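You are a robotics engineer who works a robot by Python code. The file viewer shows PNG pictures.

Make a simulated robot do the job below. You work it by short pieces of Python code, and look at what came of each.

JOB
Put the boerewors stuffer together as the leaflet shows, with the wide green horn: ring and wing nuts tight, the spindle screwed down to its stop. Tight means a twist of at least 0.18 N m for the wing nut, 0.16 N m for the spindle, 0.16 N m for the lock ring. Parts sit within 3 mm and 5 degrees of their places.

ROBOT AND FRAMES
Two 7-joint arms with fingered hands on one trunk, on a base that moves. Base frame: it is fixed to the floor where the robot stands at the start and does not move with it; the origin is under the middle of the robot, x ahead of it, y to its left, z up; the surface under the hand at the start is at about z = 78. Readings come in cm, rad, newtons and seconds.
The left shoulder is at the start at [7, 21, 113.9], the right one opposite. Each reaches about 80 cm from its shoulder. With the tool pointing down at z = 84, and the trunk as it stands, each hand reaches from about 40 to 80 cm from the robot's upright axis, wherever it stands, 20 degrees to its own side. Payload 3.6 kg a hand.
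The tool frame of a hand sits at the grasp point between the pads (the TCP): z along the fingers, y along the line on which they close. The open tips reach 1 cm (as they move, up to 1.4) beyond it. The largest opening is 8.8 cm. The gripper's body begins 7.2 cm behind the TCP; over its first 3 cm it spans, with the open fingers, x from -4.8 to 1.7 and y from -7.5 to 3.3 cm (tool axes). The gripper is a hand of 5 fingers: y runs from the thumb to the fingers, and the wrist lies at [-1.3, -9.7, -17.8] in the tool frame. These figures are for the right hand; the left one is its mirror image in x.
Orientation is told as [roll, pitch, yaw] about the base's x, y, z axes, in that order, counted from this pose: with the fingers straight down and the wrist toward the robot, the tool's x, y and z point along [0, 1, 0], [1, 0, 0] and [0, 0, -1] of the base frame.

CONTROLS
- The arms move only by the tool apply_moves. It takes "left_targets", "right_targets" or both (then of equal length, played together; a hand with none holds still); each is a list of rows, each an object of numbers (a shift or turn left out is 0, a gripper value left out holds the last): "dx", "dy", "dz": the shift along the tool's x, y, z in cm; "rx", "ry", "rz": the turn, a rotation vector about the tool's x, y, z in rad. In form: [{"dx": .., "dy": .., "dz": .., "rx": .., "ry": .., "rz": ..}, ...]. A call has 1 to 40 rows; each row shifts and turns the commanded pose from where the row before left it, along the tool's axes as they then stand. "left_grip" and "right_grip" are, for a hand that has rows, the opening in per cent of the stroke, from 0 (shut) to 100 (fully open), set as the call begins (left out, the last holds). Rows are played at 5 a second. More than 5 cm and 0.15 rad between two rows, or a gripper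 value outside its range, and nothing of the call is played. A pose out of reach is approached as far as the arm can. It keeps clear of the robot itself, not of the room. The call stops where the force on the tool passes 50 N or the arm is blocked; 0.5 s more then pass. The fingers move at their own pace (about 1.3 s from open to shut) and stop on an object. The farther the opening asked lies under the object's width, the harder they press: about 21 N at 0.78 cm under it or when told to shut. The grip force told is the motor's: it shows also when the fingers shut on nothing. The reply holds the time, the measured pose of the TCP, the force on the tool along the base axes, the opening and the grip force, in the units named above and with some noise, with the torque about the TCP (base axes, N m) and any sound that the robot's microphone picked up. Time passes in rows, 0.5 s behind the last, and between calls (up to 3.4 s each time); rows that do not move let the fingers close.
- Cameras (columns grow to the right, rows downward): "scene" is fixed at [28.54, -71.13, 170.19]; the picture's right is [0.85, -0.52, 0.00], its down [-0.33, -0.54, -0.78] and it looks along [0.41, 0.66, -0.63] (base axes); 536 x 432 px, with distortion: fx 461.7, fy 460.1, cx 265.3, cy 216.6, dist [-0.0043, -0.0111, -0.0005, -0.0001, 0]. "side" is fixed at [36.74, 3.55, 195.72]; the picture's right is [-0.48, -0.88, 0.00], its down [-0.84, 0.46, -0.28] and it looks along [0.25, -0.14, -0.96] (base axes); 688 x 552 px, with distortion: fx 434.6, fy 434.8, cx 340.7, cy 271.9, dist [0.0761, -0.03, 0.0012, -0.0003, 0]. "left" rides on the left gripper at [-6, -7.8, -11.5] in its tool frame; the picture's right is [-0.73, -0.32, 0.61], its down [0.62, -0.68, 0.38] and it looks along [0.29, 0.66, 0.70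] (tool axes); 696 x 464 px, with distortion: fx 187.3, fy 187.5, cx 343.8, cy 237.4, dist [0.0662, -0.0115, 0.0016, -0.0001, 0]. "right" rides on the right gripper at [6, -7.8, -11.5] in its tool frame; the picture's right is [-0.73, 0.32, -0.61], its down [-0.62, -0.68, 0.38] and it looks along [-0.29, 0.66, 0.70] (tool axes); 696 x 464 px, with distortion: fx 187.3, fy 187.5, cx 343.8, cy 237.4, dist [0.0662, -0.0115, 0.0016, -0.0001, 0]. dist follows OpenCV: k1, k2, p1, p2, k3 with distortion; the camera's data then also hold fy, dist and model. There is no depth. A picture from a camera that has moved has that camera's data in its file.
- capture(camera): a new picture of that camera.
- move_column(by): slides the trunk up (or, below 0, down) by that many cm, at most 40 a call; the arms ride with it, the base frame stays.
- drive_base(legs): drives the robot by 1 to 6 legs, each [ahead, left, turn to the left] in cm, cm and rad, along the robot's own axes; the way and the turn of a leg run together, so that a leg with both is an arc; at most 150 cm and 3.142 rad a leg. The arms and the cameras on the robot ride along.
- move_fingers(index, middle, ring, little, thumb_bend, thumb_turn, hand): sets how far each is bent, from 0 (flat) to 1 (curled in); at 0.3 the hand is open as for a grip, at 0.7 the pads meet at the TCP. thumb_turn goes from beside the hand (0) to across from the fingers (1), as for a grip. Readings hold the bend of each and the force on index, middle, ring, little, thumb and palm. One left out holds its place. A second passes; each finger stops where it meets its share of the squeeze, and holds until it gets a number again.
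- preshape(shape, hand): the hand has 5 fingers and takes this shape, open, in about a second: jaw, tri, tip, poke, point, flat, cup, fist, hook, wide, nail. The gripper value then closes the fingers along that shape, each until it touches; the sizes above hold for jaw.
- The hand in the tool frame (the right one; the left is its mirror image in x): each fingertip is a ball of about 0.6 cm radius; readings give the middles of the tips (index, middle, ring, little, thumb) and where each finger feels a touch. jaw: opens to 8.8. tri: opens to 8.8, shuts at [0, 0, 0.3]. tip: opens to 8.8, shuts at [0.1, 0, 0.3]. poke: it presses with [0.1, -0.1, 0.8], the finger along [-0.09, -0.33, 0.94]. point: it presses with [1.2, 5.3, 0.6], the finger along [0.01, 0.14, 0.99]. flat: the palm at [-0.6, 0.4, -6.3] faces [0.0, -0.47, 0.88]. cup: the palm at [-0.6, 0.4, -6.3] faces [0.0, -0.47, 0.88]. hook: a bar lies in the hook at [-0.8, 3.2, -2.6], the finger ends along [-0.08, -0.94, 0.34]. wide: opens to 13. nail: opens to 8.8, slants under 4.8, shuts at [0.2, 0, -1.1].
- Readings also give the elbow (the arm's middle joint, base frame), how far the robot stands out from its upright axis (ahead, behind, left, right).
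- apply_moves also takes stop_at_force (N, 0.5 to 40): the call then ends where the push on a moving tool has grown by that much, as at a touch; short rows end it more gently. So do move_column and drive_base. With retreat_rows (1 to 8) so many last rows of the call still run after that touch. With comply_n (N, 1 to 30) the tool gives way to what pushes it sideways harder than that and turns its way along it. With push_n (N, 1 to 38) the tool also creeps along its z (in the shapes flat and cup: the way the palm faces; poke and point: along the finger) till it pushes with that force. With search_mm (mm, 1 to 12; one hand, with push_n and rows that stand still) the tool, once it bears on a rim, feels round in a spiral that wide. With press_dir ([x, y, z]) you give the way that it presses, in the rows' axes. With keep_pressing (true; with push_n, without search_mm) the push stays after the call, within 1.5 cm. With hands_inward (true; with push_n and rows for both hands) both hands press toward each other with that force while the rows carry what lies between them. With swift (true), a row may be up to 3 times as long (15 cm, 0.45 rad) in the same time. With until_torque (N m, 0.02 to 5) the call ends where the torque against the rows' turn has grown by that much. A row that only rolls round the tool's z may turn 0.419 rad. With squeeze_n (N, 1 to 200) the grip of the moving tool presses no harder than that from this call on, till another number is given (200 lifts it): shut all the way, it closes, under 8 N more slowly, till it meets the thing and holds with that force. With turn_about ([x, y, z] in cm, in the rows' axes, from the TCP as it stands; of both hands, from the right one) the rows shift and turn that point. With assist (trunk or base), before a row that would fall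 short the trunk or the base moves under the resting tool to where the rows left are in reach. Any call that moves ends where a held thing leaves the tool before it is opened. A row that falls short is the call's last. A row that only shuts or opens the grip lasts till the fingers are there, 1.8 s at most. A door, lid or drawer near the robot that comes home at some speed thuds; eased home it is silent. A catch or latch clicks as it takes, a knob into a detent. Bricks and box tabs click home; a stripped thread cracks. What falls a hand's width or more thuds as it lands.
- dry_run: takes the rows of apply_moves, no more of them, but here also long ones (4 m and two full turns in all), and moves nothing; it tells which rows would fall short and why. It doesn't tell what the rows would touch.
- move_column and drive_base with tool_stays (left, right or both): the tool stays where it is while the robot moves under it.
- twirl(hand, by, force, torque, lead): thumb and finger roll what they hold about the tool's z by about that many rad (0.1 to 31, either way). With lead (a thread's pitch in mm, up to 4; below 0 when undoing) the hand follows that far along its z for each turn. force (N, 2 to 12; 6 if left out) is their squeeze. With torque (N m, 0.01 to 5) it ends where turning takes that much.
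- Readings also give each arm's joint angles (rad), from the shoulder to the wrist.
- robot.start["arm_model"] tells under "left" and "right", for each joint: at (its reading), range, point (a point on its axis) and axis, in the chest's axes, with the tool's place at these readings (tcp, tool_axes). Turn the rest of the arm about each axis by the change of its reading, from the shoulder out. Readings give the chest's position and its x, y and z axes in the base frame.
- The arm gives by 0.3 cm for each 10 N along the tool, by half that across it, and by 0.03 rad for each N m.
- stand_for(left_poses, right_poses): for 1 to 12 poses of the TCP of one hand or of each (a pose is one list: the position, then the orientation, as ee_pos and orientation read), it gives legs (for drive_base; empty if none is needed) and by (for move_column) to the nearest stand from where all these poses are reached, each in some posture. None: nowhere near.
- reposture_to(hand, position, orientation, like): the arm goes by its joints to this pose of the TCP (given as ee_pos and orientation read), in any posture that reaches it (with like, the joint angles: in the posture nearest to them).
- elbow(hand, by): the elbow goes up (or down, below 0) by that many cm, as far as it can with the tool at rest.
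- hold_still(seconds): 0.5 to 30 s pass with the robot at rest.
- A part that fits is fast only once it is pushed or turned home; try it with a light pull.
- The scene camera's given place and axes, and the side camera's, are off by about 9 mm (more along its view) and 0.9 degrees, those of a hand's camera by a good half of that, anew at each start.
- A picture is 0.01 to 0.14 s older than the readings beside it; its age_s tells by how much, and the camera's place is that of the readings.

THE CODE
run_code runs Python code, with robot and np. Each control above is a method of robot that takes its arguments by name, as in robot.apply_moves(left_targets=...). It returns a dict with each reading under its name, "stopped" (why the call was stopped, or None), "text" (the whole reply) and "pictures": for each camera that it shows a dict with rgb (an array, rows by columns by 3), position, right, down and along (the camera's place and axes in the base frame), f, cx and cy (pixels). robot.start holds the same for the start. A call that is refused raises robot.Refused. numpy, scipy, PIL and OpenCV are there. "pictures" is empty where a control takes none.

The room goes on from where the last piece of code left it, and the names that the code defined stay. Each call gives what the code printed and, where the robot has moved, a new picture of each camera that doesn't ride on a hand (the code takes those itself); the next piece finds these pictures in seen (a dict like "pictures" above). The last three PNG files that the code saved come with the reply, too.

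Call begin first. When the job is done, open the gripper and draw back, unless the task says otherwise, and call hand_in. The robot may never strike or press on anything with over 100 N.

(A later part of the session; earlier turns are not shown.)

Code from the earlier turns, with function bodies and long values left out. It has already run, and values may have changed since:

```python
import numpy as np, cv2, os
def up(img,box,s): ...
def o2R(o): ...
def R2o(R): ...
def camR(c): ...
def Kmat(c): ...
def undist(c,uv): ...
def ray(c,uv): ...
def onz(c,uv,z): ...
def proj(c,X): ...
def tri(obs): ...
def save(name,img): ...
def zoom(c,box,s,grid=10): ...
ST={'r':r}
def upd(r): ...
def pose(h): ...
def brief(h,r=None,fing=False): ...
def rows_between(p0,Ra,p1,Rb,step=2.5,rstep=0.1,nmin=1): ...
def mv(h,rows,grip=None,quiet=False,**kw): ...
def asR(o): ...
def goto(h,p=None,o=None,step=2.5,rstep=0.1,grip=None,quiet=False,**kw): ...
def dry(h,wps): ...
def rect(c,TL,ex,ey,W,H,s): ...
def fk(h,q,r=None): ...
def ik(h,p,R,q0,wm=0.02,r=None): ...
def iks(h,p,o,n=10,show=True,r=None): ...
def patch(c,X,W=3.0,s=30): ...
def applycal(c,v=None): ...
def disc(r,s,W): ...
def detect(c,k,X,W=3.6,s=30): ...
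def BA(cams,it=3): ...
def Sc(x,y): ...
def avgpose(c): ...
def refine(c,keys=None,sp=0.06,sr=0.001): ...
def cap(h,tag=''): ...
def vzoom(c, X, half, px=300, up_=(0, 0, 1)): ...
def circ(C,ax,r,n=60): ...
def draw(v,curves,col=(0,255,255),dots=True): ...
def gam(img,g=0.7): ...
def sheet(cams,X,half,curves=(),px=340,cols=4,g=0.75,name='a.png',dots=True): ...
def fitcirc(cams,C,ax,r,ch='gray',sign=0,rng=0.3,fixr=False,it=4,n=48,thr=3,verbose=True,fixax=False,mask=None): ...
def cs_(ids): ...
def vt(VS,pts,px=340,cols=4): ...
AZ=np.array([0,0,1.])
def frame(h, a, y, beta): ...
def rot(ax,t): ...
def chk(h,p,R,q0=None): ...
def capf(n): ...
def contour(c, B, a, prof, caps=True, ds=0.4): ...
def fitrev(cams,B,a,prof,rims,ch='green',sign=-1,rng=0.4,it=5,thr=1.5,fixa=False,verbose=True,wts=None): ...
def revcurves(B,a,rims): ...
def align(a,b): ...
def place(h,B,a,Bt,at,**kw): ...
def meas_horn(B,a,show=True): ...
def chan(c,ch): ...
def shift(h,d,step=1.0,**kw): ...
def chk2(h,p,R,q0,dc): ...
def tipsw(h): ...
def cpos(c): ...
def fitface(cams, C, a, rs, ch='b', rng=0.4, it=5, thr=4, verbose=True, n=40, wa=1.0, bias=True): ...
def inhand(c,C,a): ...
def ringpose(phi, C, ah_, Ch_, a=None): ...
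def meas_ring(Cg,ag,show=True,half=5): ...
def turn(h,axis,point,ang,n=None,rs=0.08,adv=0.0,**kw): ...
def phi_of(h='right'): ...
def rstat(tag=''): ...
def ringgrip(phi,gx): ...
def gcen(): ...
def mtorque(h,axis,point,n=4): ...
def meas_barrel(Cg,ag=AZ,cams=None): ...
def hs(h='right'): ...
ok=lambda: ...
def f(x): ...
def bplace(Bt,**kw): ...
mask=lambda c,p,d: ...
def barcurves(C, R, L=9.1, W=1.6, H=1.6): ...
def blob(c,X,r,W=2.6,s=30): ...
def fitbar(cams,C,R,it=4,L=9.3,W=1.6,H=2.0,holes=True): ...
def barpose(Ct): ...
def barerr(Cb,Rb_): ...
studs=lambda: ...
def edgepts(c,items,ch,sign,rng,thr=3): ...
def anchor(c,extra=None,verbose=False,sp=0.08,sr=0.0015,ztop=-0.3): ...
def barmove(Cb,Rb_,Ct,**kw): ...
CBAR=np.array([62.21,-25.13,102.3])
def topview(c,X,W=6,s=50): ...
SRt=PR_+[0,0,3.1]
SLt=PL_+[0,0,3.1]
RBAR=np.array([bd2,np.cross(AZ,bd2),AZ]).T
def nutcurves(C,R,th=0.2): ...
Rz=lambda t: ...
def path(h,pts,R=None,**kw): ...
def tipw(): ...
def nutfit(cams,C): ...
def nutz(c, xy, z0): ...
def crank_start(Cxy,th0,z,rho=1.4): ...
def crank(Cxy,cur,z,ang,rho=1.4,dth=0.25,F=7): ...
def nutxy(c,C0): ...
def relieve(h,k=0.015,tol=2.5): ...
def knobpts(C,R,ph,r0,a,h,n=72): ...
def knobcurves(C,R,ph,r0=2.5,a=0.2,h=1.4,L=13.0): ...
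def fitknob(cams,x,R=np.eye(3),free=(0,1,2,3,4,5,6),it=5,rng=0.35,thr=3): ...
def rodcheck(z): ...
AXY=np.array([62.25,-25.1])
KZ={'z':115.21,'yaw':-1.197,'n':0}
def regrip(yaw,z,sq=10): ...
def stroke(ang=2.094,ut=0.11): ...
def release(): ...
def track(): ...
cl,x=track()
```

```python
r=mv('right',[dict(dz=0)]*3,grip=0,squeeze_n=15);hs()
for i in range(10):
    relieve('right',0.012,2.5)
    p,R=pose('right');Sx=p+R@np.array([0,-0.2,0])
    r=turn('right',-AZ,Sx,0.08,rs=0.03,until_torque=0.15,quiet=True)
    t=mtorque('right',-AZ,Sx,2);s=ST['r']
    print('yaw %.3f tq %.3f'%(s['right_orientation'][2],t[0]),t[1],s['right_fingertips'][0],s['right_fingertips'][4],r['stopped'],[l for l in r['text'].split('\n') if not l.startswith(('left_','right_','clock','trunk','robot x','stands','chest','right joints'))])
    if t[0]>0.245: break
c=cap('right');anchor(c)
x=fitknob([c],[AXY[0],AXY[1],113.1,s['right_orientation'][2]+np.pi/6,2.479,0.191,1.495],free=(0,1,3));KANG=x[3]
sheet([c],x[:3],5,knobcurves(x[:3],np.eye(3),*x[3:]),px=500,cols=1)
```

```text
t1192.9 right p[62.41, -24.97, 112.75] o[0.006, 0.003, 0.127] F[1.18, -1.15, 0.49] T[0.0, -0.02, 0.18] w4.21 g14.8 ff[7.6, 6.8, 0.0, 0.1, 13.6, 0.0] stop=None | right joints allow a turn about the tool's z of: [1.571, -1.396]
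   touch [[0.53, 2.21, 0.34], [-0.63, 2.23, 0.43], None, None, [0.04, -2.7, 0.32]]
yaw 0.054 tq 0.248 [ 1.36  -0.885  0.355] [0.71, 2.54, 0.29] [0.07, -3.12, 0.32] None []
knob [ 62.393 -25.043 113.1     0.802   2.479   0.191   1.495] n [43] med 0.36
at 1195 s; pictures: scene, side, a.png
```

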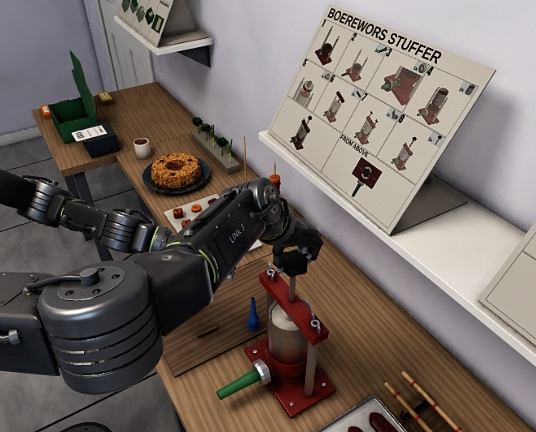

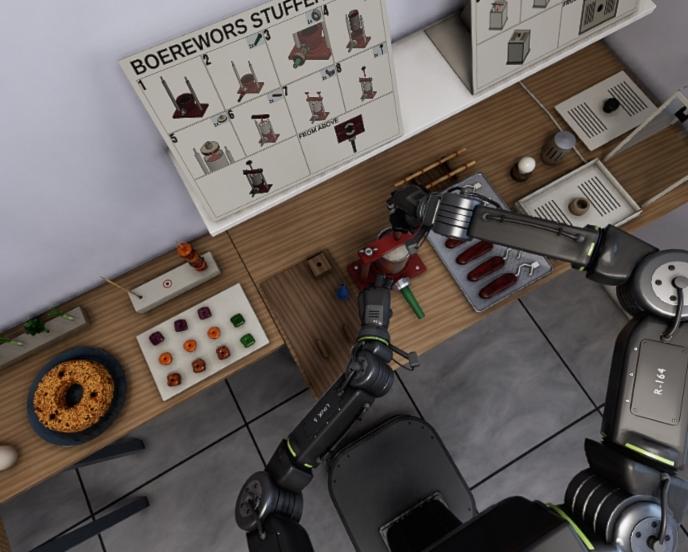

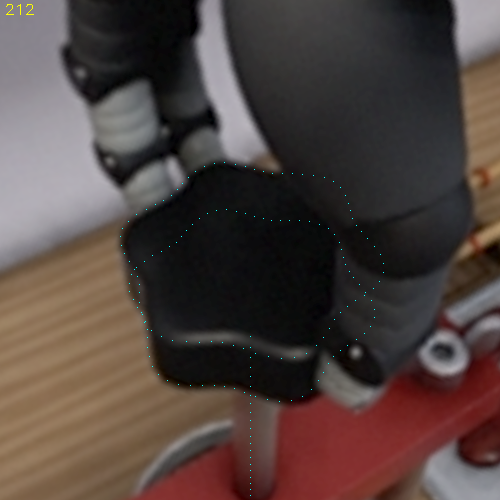

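```python
print(mtorque('right',-AZ,Sx,3))
for i in range(3):
    r=turn('right',-AZ,Sx,0.04,rs=0.02,until_torque=0.1,quiet=True)
    t=mtorque('right',-AZ,Sx,3);s=ST['r']
    print('yaw %.3f tq %.3f'%(s['right_orientation'][2],t[0]),t[1],s['right_fingertips'][0],s['right_fingertips'][4],r['stopped'],[l for l in r['text'].split('\n') if not l.startswith(('left_','right_','clock','trunk','robot x','stands','chest','right joints'))])
    c=cap('right');anchor(c)
    x=fitknob([c],[AXY[0],AXY[1],113.1,KANG,2.479,0.191,1.495],free=(0,1,3))
    if t[0]>0.28: break
sheet([c],x[:3],5,knobcurves(x[:3],np.eye(3),*x[3:]),px=500,cols=1)
```

```text
(np.float64(0.21234452005918722), array([ 1.357, -0.57 ,  0.233]), array([0.   , 0.01 , 0.213]))
yaw 0.011 tq 0.279 [ 1.227 -0.4    0.38 ] [0.71, 2.54, 0.29] [0.02, -3.14, 0.31] None []
knob [ 62.394 -25.011 113.1     0.803   2.479   0.191   1.495] n [43] med 0.32
yaw -0.024 tq 0.285 [ 1.097 -0.747  0.287] [0.71, 2.54, 0.29] [-0.04, -3.05, 0.28] None []
knob [ 62.339 -25.029 113.1     0.767   2.479   0.191   1.495] n [45] med 0.27
at 1202 s; pictures: scene, side, a.png
```

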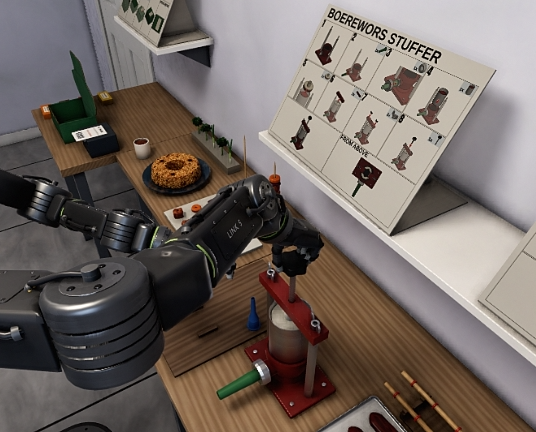

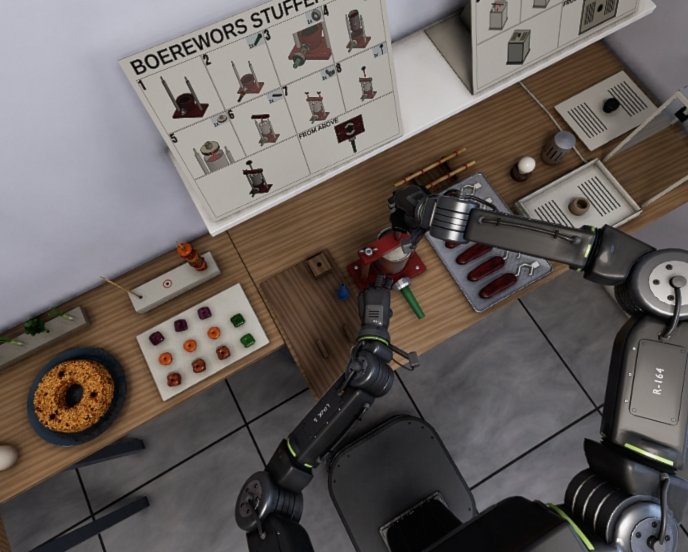

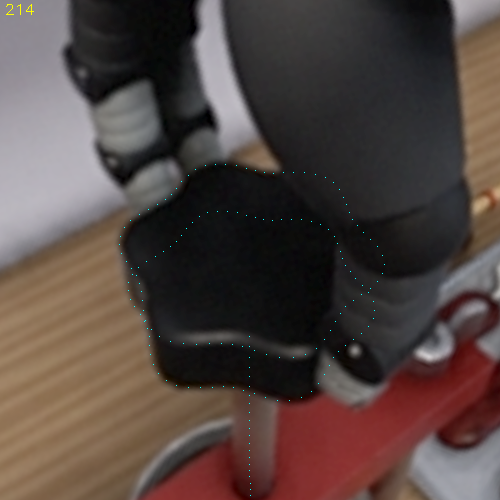

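```python
r=mv('right',[dict(dz=0)]*4,grip=78);hs()
c=cap('right');anchor(c)
x=fitknob([c],[AXY[0],AXY[1],113.1,0.77,2.479,0.191,1.495],free=(0,1,3))
r=shift('right',[0,0,4.5],step=1.0,stop_at_force=5)
goto('right',(56,-29,118),(0,0,0.1),step=2)
c=cap('right');anchor(c,verbose=True)
cl=cap('left');anchor(cl,verbose=True)
x=fitknob([c,cl],[AXY[0],AXY[1],113.1,0.77,2.479,0.191,1.495],free=(0,1,2,3))
NAf=np.r_[SLt[:2],103.42];NBf=np.r_[SRt[:2],103.42]
cur=knobcurves(x[:3],np.eye(3),*x[3:])+nutcurves(NAf,Rz(-1.9))+nutcurves(NBf,Rz(-1.9))+barcurves(CBAR,RBAR)
sheet([c,cl],CBAR+[0,0,2],12,cur,px=750,cols=2)
```

```text
t1204.5 right p[62.4, -25.01, 112.75] o[0.007, 0.002, -0.036] F[0.4, -0.15, -0.04] T[-0.03, 0.01, 0.0] w7.05 g0.0 ff[0.0, 0.1, 0.0, 0.0, 0.0, 0.1] stop=None | right joints allow a turn about the tool's z of: [1.396, -1.571]
   touch None
knob [ 62.351 -25.063 113.1     0.769   2.479   0.191   1.495] n [47] med 0.38
t1207.3 right p[62.42, -24.97, 117.3] o[0.007, 0.002, -0.036] F[0.6, 0.4, -0.3] T[0.0, 0.0, 0.02] w7.05 g0.1 ff[0.0, 0.1, 0.1, 0.1, 0.0, 0.1] stop=None | right joints allow a turn about the tool's z of: [1.396, -1.396]
t1208.6 right p[56.08, -28.99, 118.13] o[-0.004, -0.008, 0.103] F[-0.4, 0.0, 0.0] T[0.0, 0.03, 0.0] w7.05 g0.0 ff[0.1, 0.0, 0.1, 0.0, 0.0, 0.0] stop=None | right joints allow a turn about the tool's z of: [1.396, -1.571]
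216 4 83 [-0.174  0.064  0.457  0.    -0.001 -0.   ] med 0.44
217 2 83 [ 0.083  0.14   0.03  -0.    -0.001  0.   ] med 0.79
knob [ 62.2   -25.118 113.024   0.767   2.479   0.191   1.495] n [63, 37] med 0.13
at 1210 s; pictures: scene, side, a.png
```

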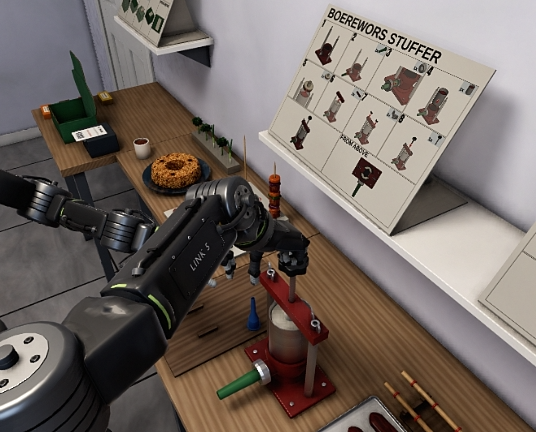

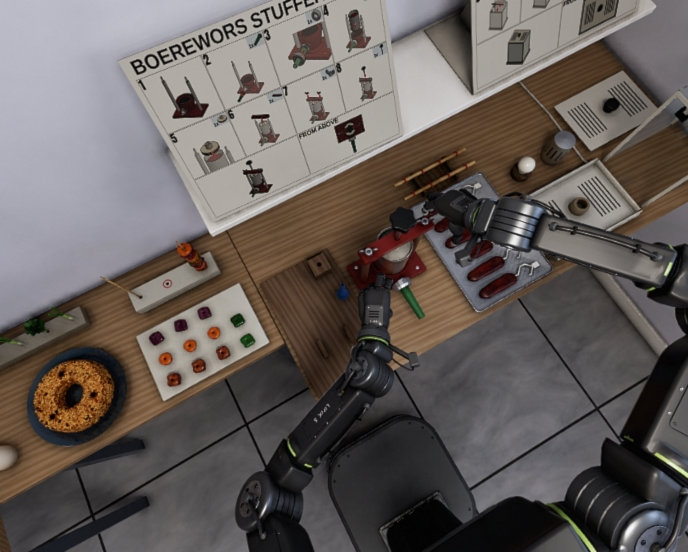

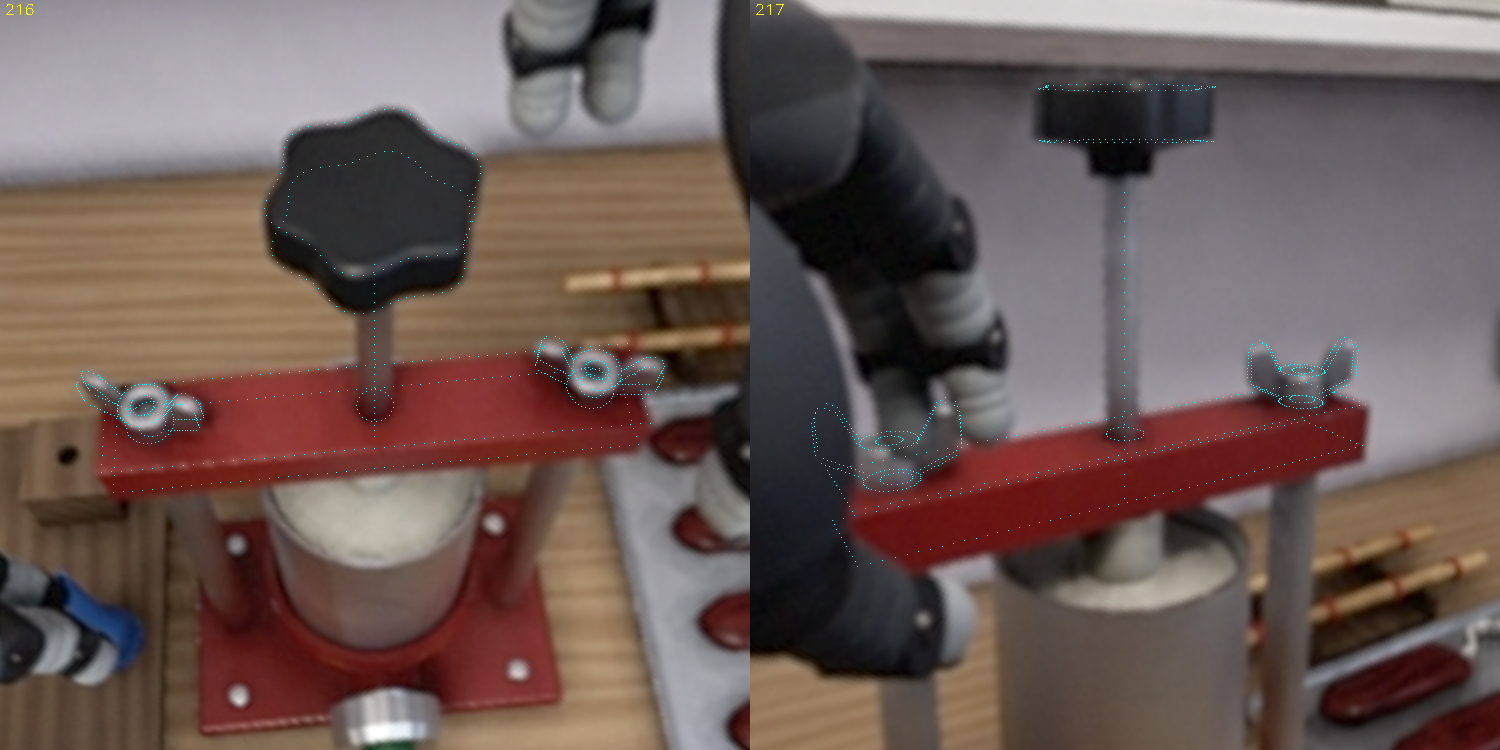

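```python
goto('left',(47,-6,108),(-0.3,-0.4,-0.4),step=2.5,quiet=True)
goto('left',(46,14,108),(-0.2,-0.2,-0.3),step=2.5,quiet=True)
goto('right',(48,-33,118),(0,-0.3,0.1),step=2.5,quiet=True)
goto('right',(60,-14,132),(0,-0.9,0.3),step=2.5,rstep=0.1)
c=cap('right')
from PIL import Image
save('a.png',cv2.resize(c['rgb'],None,fx=2,fy=2,interpolation=cv2.INTER_CUBIC))
```

```text
t1217.4 right p[60.06, -13.89, 132.07] o[0.001, -0.897, 0.303] F[-0.3, -0.1, 0.3] T[-0.01, 0.0, 0.0] w7.05 g0.2 ff[0.0, 0.0, 0.1, 0.0, 0.0, 0.1] stop=None | right joints allow a turn about the tool's z of: [1.571, -5.76]
at 1218 s; pictures: scene, side, a.png
```

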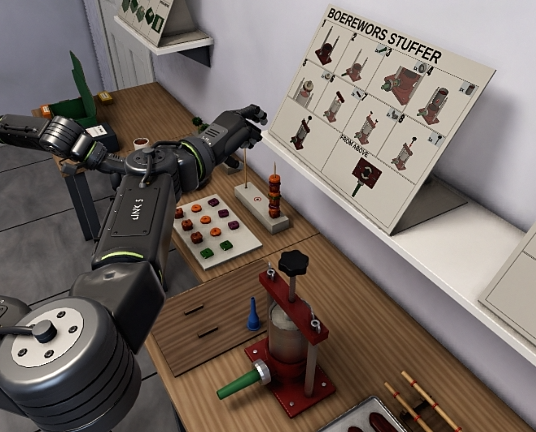

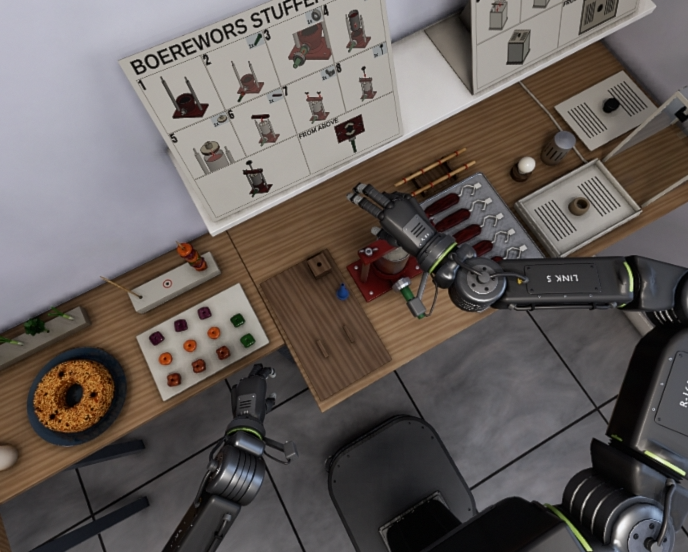

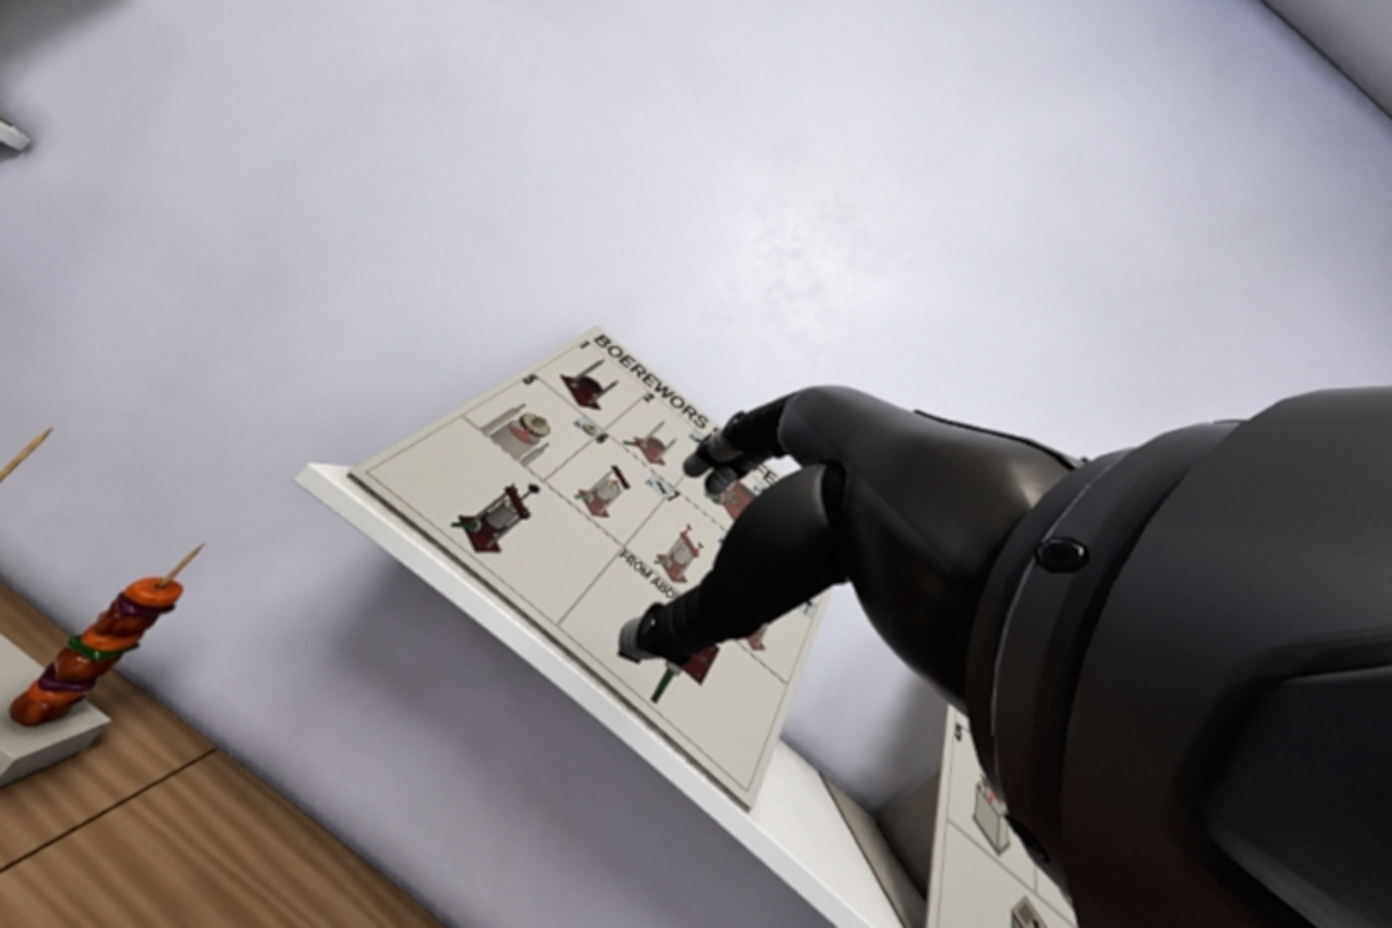

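```python
o_,d_=ray(c,(249,259));Xl=o_+d_*35
v=vzoom(c,Xl,8,500);im1=v['rgb']
goto('right',(47,-32,118),(0,-0.3,0.1),step=2.5,quiet=True)
goto('right',(42,-36,104),(0,-0.3,0.1),step=2.5,grip=100,quiet=True)
c2=cap('right');v=vzoom(c2,np.array([58,-25,96.]),21,500);im2=gam(v['rgb'],0.8)
v=vzoom(c2,np.array([51,-25,84.]),9,500);im3=gam(v['rgb'],0.8)
save('a.png',np.hstack([im1,im2,im3]).astype(np.uint8))
goto('right',(40,-42,110),(0,0,0.0),step=2.5,grip=100)
goto('left',(42,22,108),(0,0,0),step=2.5,grip=100)
upd(robot.hold_still(seconds=2))
s0=robot.start['pictures']
a=np.hstack([s0['side']['rgb'],robot.capture(camera='side')['pictures']['side']['rgb']])
b=np.hstack([s0['scene']['rgb'],robot.capture(camera='scene')['pictures']['scene']['rgb']])
save('b.png',a);save('c.png',b)
```

```text
t1224.2 right p[40.13, -42.14, 110.08] o[0.002, 0.003, -0.002] F[0.7, -0.5, 0.2] T[0.0, 0.0, 0.02] w8.28 g0.0 ff[0.1, 0.0, 0.0, 0.0, 0.0, 0.0] stop=None | right joints allow a turn about the tool's z of: [0.698, -1.396]
t1225.7 left p[41.93, 22.04, 107.97] o[0.0, 0.0, 0.005] F[-1.2, -0.7, -0.1] T[-0.02, -0.02, 0.01] w8.08 g0.0 ff[0.0, 0.0, 0.0, 0.0, 0.1, 0.1] stop=None | left joints allow a turn about the tool's z of: [2.967, 0.0]
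at 1228 s; pictures: scene, side, a.png, b.png, c.png
```

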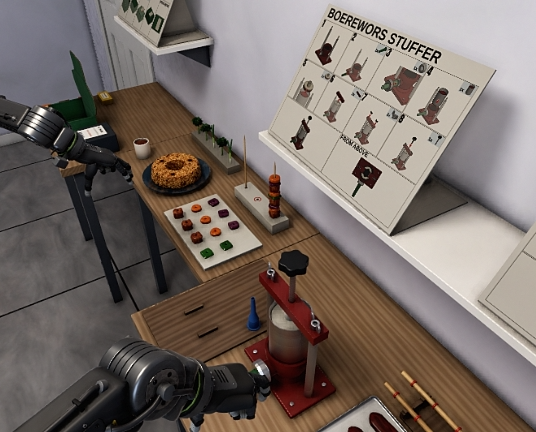

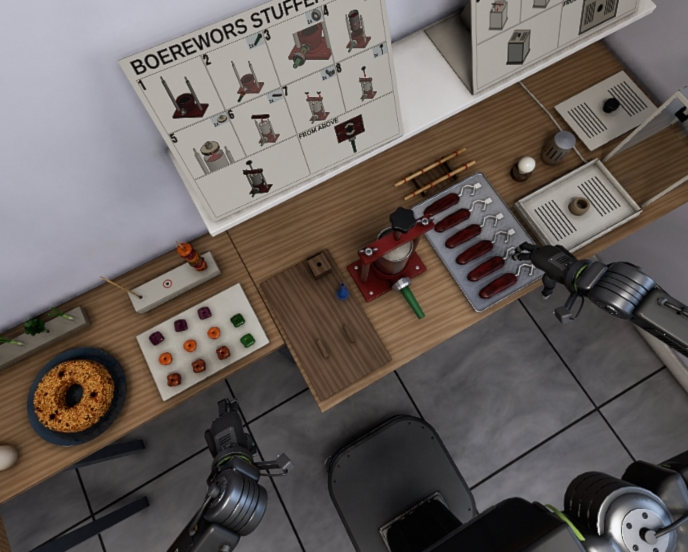

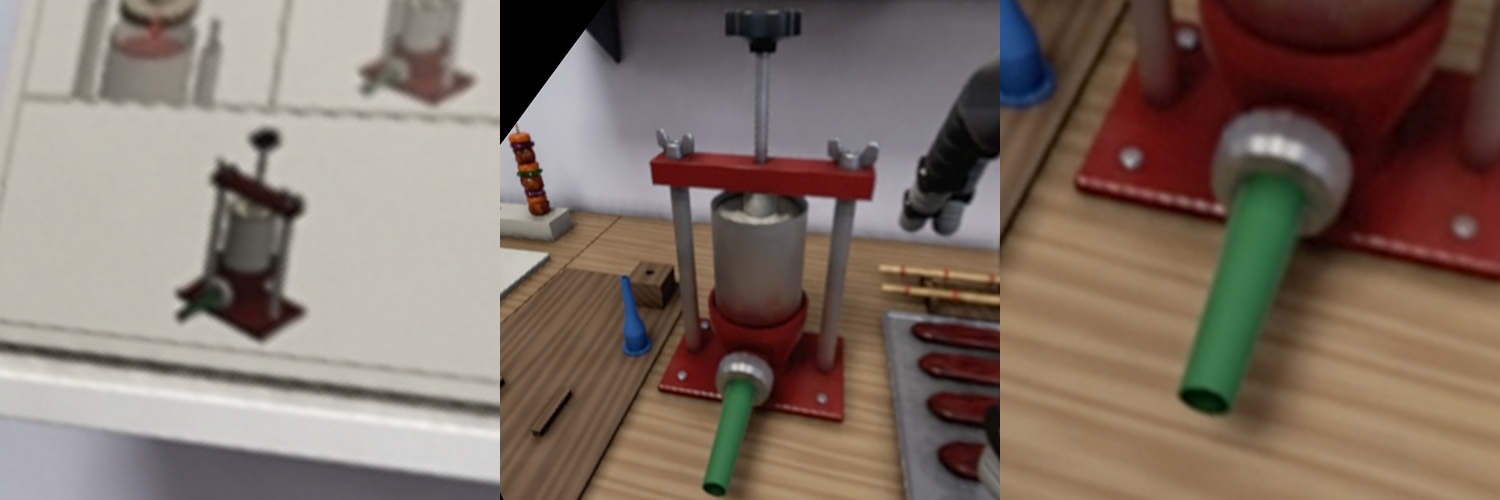

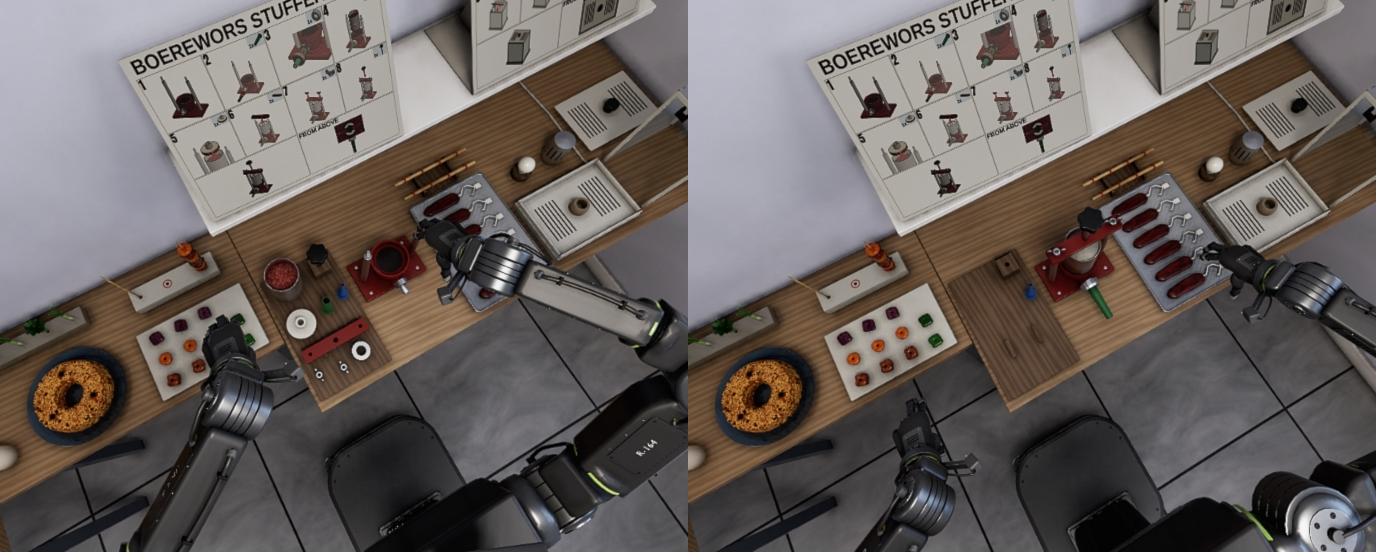

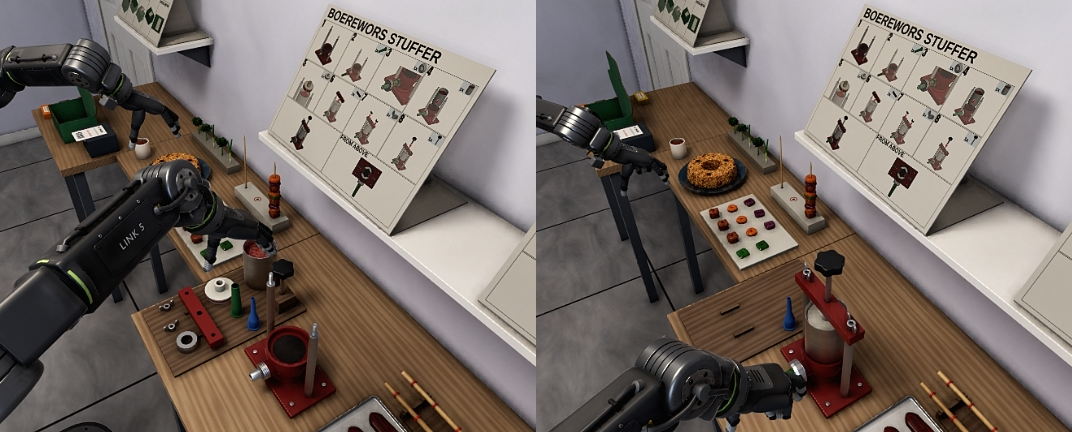

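Request:
hand_in()

```text
Handed in.
```

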